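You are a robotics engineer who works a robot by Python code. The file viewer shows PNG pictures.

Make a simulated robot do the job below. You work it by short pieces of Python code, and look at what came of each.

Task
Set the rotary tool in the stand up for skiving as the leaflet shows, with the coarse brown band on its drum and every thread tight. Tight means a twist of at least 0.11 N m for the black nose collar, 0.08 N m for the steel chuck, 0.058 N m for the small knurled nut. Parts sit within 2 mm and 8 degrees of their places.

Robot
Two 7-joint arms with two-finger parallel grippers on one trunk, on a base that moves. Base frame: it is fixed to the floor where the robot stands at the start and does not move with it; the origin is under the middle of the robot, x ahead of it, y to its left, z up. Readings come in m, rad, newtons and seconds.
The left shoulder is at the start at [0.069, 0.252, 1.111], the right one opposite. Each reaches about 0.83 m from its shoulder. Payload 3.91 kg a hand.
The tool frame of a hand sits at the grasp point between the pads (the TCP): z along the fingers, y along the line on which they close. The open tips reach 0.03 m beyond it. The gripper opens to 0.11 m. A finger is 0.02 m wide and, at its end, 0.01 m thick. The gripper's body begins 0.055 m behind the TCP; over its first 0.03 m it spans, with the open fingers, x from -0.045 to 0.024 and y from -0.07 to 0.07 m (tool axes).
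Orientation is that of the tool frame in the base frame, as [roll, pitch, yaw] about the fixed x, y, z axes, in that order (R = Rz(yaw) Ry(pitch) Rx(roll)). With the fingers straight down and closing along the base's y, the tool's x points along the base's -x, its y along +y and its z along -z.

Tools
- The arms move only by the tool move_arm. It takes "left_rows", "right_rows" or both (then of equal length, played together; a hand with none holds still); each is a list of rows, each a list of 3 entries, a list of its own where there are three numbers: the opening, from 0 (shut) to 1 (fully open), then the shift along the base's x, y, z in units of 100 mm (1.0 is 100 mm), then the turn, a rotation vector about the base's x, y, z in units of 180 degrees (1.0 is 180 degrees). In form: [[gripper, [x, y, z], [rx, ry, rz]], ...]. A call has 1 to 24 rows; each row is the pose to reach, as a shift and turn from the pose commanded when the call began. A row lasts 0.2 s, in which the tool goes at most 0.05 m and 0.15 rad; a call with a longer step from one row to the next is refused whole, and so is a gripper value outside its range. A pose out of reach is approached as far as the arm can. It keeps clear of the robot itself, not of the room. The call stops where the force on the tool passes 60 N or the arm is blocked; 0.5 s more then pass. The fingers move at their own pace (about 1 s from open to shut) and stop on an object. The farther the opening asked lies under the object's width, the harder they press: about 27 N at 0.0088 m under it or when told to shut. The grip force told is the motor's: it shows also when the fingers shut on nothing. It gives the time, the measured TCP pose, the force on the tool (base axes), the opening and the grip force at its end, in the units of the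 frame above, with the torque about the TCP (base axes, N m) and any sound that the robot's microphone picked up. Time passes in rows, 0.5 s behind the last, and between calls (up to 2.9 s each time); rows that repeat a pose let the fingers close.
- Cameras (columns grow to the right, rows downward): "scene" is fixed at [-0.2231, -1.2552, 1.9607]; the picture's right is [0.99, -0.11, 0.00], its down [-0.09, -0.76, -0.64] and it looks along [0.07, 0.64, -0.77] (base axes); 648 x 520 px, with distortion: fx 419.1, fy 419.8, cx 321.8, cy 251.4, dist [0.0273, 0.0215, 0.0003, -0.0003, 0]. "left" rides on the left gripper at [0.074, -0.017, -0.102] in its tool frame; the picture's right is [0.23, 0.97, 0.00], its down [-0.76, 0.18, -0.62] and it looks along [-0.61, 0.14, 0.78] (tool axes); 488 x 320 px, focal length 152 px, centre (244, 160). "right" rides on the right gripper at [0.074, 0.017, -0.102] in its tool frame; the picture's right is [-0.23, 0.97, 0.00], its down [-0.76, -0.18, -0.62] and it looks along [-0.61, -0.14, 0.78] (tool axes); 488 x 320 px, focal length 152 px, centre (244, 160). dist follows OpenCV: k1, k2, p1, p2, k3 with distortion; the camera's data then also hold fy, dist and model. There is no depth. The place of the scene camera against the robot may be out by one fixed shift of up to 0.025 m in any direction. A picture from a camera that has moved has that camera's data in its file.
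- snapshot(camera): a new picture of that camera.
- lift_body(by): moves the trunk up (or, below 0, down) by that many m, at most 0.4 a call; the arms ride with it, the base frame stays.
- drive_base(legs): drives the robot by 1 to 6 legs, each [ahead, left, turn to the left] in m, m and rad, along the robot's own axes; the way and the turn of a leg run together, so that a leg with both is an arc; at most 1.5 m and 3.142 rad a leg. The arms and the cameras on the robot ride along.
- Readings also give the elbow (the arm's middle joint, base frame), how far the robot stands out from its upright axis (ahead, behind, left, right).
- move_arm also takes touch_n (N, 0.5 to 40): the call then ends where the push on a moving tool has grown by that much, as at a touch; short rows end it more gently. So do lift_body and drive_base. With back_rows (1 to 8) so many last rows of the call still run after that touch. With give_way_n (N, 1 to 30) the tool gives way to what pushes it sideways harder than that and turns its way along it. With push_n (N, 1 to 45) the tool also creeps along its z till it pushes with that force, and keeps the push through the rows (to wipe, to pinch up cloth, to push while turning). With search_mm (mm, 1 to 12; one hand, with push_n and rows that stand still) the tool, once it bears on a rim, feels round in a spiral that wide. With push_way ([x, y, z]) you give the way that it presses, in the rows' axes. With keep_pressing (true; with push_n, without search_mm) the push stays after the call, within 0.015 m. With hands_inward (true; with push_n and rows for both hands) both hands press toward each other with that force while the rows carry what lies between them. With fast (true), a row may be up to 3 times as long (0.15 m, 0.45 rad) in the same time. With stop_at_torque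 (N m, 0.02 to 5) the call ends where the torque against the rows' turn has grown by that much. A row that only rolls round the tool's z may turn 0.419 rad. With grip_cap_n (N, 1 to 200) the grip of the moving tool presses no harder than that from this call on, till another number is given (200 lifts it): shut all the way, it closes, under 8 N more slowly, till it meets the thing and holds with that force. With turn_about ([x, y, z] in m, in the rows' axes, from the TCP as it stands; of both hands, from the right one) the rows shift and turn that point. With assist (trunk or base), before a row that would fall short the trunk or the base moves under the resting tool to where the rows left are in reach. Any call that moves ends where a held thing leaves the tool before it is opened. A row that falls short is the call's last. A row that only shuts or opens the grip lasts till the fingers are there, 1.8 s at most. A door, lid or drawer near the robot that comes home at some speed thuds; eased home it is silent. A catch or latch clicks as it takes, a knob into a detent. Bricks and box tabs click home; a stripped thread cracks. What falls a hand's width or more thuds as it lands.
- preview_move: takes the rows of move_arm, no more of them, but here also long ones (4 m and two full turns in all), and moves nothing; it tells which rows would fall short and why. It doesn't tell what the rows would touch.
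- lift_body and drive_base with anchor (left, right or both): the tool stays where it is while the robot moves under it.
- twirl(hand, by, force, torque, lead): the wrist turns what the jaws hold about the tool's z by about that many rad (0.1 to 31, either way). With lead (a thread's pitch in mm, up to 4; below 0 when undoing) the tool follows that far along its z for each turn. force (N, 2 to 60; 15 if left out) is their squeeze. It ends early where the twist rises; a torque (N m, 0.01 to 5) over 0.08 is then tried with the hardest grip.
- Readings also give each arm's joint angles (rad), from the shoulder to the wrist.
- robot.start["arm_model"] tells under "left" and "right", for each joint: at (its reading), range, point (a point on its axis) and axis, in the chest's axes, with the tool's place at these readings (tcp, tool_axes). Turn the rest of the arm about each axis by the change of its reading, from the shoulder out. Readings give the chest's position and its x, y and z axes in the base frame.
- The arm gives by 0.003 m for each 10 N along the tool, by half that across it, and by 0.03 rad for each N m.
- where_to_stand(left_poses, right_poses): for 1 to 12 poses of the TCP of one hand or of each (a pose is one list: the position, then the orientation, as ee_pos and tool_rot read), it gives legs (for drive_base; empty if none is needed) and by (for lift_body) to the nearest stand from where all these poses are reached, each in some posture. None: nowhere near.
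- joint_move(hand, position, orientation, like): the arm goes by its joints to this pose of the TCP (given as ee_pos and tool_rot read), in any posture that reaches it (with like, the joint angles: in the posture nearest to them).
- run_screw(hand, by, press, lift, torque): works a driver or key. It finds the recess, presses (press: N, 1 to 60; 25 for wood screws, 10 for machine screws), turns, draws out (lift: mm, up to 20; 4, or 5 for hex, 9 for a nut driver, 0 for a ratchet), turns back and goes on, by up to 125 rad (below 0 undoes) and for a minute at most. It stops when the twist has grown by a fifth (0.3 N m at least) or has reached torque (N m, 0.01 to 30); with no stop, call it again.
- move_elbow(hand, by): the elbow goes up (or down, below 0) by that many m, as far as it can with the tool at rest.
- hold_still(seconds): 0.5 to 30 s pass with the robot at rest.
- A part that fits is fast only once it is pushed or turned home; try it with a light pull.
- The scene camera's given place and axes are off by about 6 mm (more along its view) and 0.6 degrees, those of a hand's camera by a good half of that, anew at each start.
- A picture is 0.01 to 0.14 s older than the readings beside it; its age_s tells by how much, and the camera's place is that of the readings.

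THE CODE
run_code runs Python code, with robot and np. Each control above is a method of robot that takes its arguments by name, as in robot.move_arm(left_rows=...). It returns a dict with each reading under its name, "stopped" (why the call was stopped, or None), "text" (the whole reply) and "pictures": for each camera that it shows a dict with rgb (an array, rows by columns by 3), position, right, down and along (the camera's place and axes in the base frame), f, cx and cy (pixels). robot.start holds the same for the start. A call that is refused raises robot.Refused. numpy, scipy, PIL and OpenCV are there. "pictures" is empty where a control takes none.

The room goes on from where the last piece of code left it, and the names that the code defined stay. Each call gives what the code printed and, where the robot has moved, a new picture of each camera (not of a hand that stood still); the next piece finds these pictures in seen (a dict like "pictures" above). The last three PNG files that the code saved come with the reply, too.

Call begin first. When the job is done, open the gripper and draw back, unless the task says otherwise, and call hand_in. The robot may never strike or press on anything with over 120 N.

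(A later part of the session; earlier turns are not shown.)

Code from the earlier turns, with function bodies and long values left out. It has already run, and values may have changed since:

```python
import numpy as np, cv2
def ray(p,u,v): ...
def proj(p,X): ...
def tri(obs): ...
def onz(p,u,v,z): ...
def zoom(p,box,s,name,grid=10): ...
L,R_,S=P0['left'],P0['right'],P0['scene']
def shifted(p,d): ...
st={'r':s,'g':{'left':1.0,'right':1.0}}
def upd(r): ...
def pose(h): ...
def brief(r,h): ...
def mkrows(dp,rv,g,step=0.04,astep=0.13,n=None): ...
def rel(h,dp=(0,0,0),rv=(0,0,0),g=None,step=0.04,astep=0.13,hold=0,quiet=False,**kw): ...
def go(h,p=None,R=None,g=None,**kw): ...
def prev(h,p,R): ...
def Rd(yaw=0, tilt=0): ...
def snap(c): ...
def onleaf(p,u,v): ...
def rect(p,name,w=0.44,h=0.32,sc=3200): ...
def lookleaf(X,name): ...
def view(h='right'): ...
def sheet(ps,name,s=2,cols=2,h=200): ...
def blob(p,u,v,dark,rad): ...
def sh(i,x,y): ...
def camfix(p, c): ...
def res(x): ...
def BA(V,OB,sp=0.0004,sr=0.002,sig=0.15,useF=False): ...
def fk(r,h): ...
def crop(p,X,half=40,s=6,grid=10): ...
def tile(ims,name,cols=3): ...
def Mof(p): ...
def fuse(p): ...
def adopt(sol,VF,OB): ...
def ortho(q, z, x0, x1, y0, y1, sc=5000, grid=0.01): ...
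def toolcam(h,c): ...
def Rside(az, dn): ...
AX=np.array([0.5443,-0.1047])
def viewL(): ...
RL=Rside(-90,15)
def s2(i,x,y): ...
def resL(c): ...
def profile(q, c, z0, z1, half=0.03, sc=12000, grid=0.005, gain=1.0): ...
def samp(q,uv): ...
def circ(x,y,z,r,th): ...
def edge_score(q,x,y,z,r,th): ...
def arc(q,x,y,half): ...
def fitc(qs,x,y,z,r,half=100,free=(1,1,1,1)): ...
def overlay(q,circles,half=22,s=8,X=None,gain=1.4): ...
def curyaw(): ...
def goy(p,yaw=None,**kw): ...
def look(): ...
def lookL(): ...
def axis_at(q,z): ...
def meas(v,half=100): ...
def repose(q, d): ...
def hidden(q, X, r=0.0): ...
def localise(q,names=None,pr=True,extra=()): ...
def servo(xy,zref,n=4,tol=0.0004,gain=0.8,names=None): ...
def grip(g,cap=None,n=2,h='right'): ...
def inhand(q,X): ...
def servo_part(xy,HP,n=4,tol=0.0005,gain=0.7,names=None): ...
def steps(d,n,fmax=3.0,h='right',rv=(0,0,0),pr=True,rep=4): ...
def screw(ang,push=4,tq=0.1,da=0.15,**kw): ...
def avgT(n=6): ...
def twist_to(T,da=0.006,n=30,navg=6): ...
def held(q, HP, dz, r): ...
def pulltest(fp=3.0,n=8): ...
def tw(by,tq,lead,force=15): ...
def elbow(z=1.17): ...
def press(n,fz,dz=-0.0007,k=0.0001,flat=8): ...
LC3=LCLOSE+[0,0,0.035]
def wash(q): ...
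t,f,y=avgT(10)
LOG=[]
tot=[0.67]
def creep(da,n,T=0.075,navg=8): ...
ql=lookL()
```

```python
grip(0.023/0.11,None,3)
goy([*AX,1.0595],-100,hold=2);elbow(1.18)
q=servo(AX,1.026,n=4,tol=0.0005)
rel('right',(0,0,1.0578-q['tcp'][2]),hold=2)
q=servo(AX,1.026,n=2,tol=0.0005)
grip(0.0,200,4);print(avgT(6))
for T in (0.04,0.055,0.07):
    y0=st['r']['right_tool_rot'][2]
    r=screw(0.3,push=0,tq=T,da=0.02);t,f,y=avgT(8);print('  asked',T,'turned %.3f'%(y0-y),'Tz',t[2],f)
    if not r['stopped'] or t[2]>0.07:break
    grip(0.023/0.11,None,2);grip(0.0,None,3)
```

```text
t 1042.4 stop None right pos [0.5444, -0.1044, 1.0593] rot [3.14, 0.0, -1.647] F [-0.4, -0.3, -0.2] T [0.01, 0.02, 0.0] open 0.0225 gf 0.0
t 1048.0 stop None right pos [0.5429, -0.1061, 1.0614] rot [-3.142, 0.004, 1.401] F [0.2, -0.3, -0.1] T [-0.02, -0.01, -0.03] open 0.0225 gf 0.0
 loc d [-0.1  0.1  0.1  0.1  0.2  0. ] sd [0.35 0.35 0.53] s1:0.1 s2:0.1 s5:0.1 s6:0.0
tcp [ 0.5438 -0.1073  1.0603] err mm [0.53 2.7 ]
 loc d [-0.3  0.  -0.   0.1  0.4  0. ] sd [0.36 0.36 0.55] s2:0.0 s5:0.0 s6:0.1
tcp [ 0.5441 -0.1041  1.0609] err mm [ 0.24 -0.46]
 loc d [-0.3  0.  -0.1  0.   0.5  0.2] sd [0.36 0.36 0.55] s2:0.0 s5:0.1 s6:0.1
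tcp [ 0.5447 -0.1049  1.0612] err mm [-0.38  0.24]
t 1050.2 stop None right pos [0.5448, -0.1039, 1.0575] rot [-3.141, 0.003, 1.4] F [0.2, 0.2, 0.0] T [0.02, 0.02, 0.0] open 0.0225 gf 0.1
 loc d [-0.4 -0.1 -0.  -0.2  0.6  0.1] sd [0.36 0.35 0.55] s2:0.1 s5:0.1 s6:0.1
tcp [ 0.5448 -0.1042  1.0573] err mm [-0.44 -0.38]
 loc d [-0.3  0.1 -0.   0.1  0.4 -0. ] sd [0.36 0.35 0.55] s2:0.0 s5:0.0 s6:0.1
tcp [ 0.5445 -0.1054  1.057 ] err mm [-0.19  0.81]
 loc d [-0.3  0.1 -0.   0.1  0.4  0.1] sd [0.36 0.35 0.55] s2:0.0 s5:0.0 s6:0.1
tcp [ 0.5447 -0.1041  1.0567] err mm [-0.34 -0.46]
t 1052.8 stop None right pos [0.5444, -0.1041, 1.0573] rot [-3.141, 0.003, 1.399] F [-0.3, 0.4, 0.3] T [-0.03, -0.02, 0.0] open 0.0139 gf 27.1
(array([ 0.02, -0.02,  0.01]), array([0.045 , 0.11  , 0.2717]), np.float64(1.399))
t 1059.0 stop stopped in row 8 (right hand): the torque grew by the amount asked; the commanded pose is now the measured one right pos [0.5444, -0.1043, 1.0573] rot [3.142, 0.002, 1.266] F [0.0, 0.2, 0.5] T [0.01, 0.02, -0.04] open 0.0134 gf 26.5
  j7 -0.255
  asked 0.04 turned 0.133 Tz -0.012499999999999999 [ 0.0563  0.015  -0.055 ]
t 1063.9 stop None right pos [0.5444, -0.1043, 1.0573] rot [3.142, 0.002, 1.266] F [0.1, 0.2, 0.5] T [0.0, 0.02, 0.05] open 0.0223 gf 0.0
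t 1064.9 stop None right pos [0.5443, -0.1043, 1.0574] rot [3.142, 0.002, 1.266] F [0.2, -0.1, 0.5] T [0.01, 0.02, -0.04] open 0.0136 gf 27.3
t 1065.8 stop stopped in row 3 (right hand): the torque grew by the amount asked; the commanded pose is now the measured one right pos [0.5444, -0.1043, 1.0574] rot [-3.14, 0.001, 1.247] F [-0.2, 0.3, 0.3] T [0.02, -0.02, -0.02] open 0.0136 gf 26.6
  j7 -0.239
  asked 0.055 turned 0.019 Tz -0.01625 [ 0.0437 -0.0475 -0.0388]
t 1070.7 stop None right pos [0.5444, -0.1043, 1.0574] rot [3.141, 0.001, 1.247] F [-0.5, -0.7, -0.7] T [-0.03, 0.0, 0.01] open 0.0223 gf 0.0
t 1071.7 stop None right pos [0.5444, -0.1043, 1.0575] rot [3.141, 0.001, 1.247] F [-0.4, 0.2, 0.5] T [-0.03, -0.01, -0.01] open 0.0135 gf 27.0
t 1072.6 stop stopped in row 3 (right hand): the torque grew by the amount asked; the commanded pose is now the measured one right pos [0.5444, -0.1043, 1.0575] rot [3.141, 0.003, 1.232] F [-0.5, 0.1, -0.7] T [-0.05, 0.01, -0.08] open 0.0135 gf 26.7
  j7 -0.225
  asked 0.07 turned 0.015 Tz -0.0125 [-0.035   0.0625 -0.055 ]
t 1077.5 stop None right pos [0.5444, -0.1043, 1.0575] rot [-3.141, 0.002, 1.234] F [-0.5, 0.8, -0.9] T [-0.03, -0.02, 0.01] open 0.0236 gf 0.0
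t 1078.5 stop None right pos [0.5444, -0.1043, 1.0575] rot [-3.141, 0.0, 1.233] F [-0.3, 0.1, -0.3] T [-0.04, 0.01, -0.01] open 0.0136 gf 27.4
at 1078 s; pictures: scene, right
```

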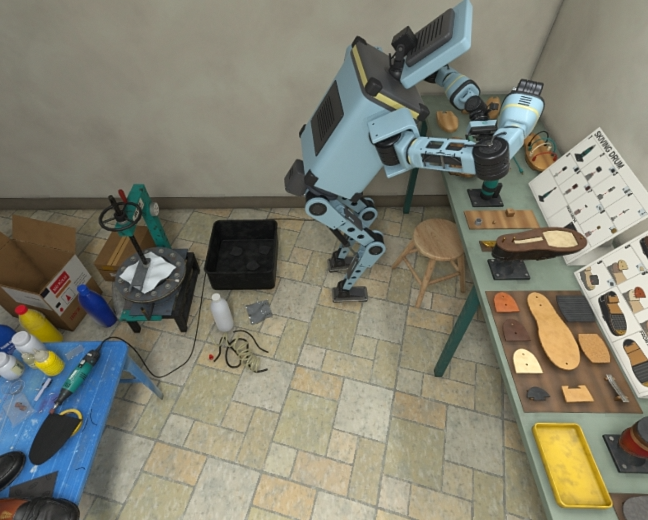

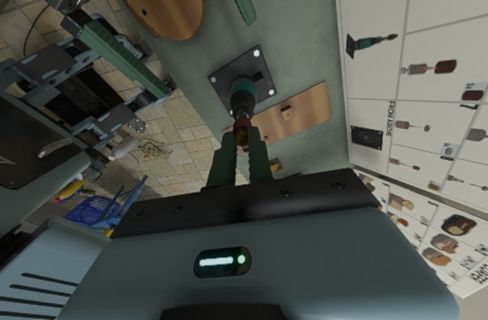

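```python
print(avgT(6))
for i in range(8):
    r=upd(robot.move_arm(right_rows=[[0.0,[0,0,0],[0,0,-0.006/np.pi]]]));T0_=r['right_torque'][2]
    t,f,y=avgT(8);print(i,'yaw %.4f first %.2f mean %.3f open %.4f'%(y,T0_,t[2],st['r']['right_opening']),np.round(f,1))
    if t[2]>0.07:break
```

```text
(array([ 0.0067, -0.0083,  0.0017]), array([ 0.025 , -0.14  ,  0.2817]), np.float64(1.2330000000000003))
0 yaw 1.2330 first -0.01 mean 0.001 open 0.0136 [ 0.2 -0.1  0.3]
1 yaw 1.2250 first 0.06 mean 0.024 open 0.0136 [-0.1 -0.1 -0. ]
2 yaw 1.2180 first 0.07 mean 0.024 open 0.0136 [ 0.  -0.1 -0.1]
3 yaw 1.2180 first 0.02 mean 0.010 open 0.0136 [ 0.   0.1 -0.1]
4 yaw 1.2081 first 0.07 mean 0.040 open 0.0136 [0.1 0.  0. ]
5 yaw 1.2010 first 0.10 mean 0.038 open 0.0136 [ 0.1 -0.2  0. ]
6 yaw 1.1910 first 0.07 mean 0.021 open 0.0136 [-0.1 -0.  -0.1]
7 yaw 1.1910 first 0.01 mean 0.018 open 0.0136 [ 0.   0.  -0.1]
at 1117 s; pictures: scene
```

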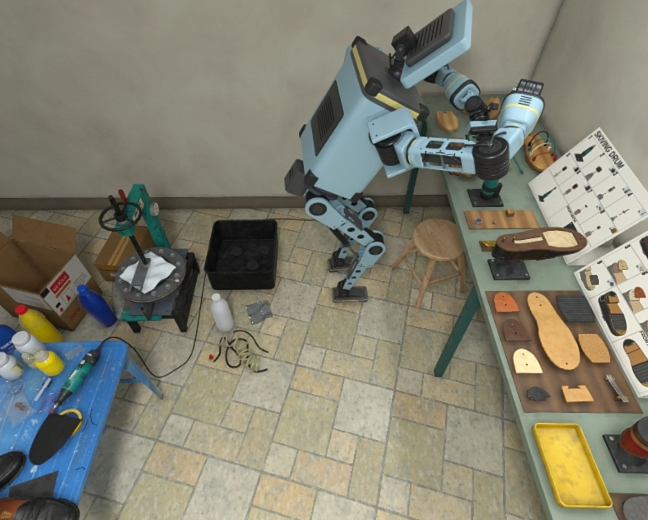

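```python
grip(0.03/0.11,None,3)
rel('right',(0,0,0.045),step=0.01,quiet=True)
goy([0.55,-0.27,1.10],-100,quiet=True)
go('left',LC3+[0,0,-0.008],RL,quiet=True,step=0.02,hold=2)
def avgview(n=6):
    qs=[lookL() for i in range(n)];q=dict(qs[-1]);q['rgb']=np.mean([a['rgb'] for a in qs],0).round().astype(np.uint8);return q
qa=avgview()
profile(qa,AX,0.93,1.04,half=0.025,sc=10000,gain=1.4).save('a.png')
```

```text
t 1117.7 stop None right pos [0.5444, -0.1043, 1.0575] rot [3.141, 0.002, 1.191] F [0.3, -1.1, -0.5] T [0.0, -0.02, 0.0] open 0.0301 gf 0.0
at 1122 s; pictures: scene, right, left, a.png
```

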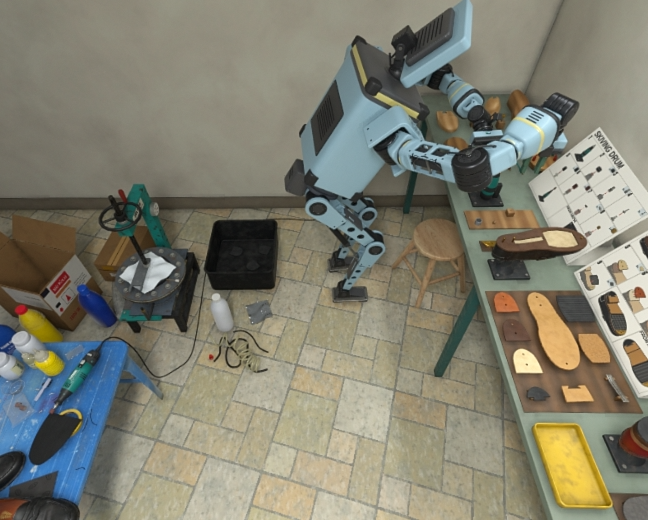

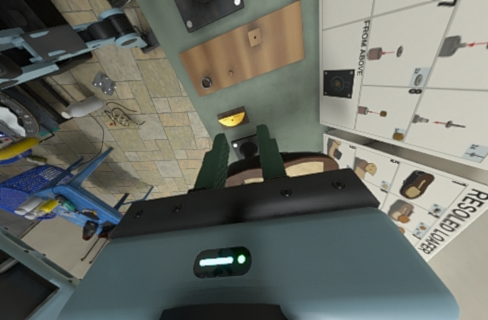

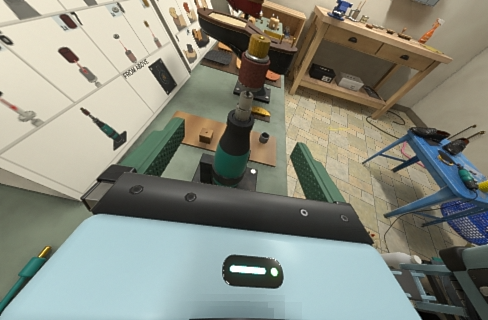

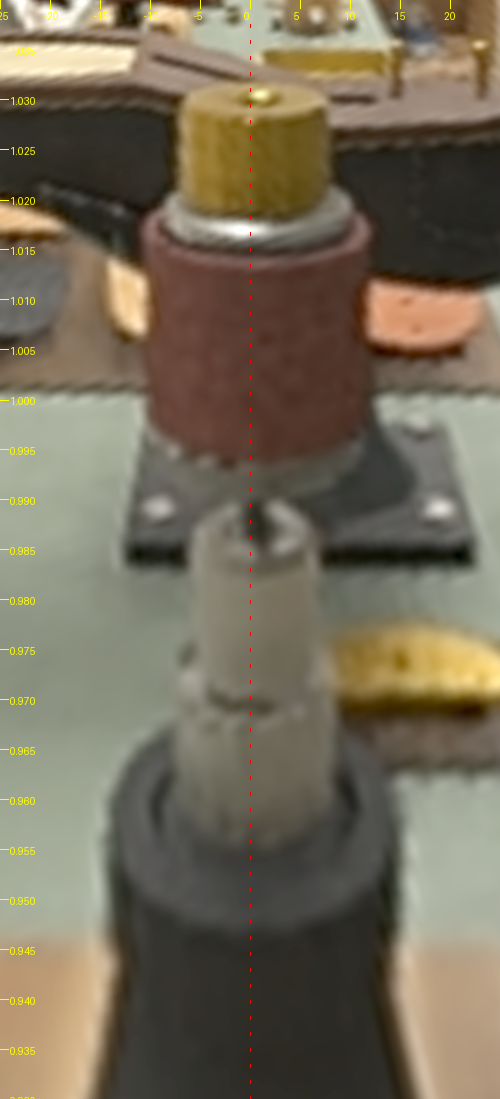

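```python
go('left',[0.53,0.06,0.99],RL,quiet=True,step=0.025)
go('left',[0.48,0.16,1.10],RL,hold=1)
goy([0.46,-0.27,1.18],-30,g=1.0,hold=2)
r=upd(robot.hold_still(seconds=3));print([l for l in r['text'].split('\n') if 'heard' in l],r['right_opening'],r['left_opening'])
pe=snap('scene');qr=look()
box=(390,80,648,330)
tile([zoom(S,box,3,None,0),zoom(pe,box,3,None,0)],'a.png')
zoom(qr,(140,40,400,180),5,'b.png',0)
```

```text
t 1124.6 stop None left pos [0.478, 0.1598, 1.103] rot [-3.137, -1.307, -1.576] F [0.3, -0.2, -0.4] T [0.01, 0.0, 0.01] open 0.1101 gf 0.0
t 1127.2 stop None right pos [0.4628, -0.2678, 1.1801] rot [3.14, 0.001, 2.626] F [-0.9, 1.6, -0.5] T [0.0, 0.0, 0.02] open 0.1101 gf 0.1
[] 0.1101 0.1101
at 1130 s; pictures: scene, right, left, a.png, b.png
```

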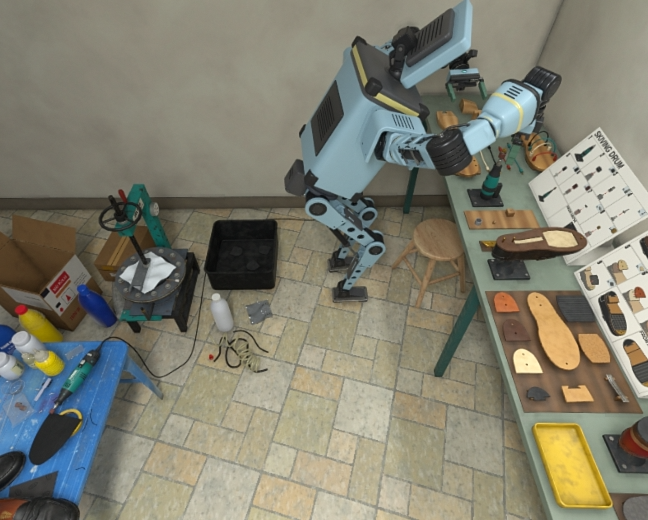

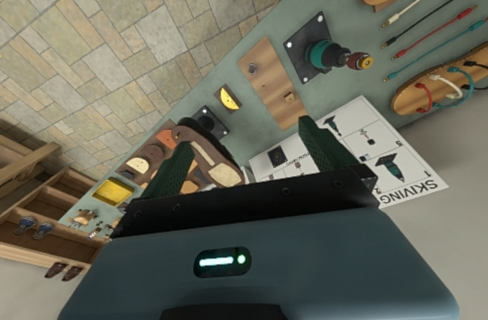

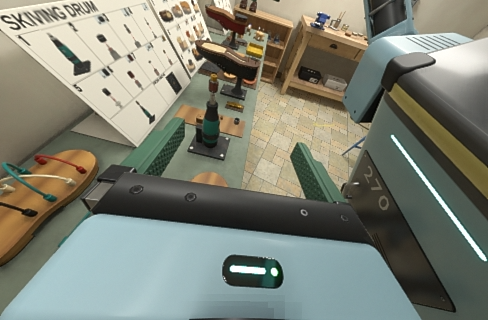

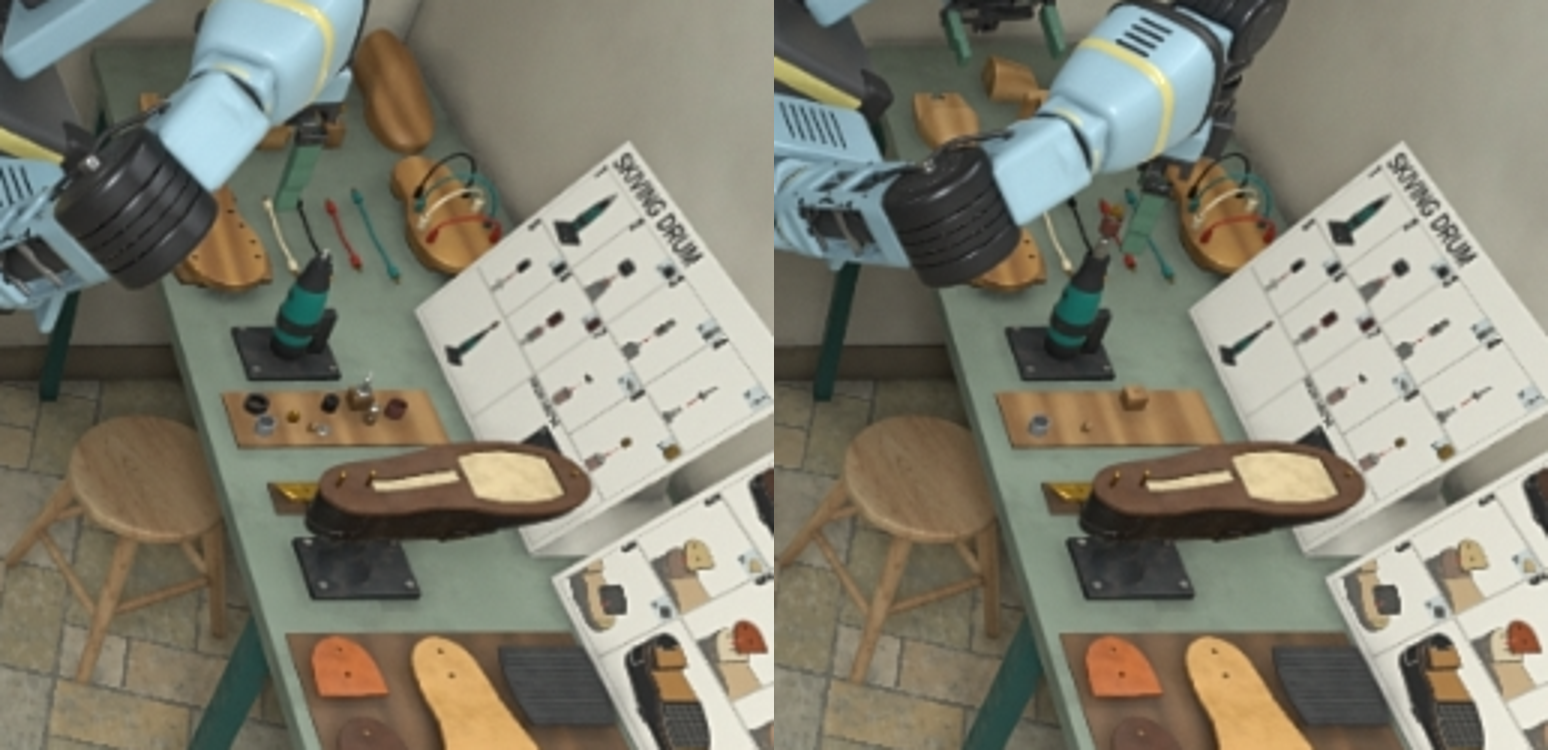

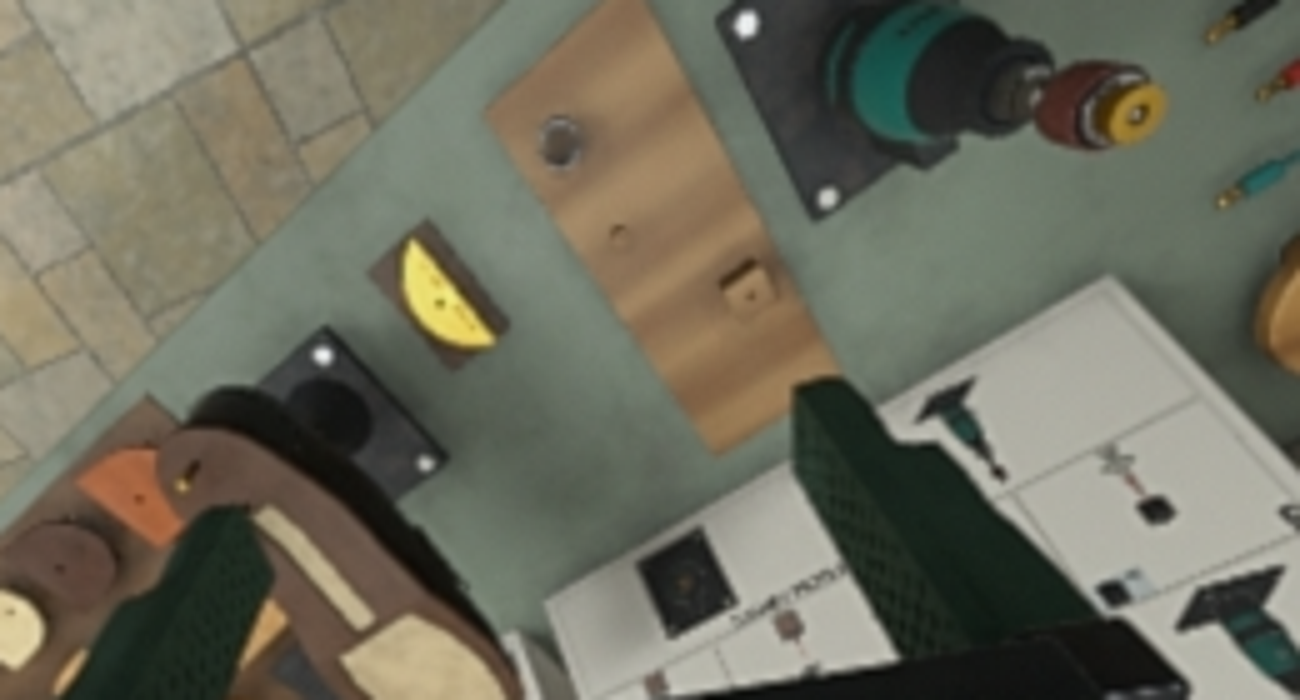

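Request:
hand_in()

```text
Handed in.
```

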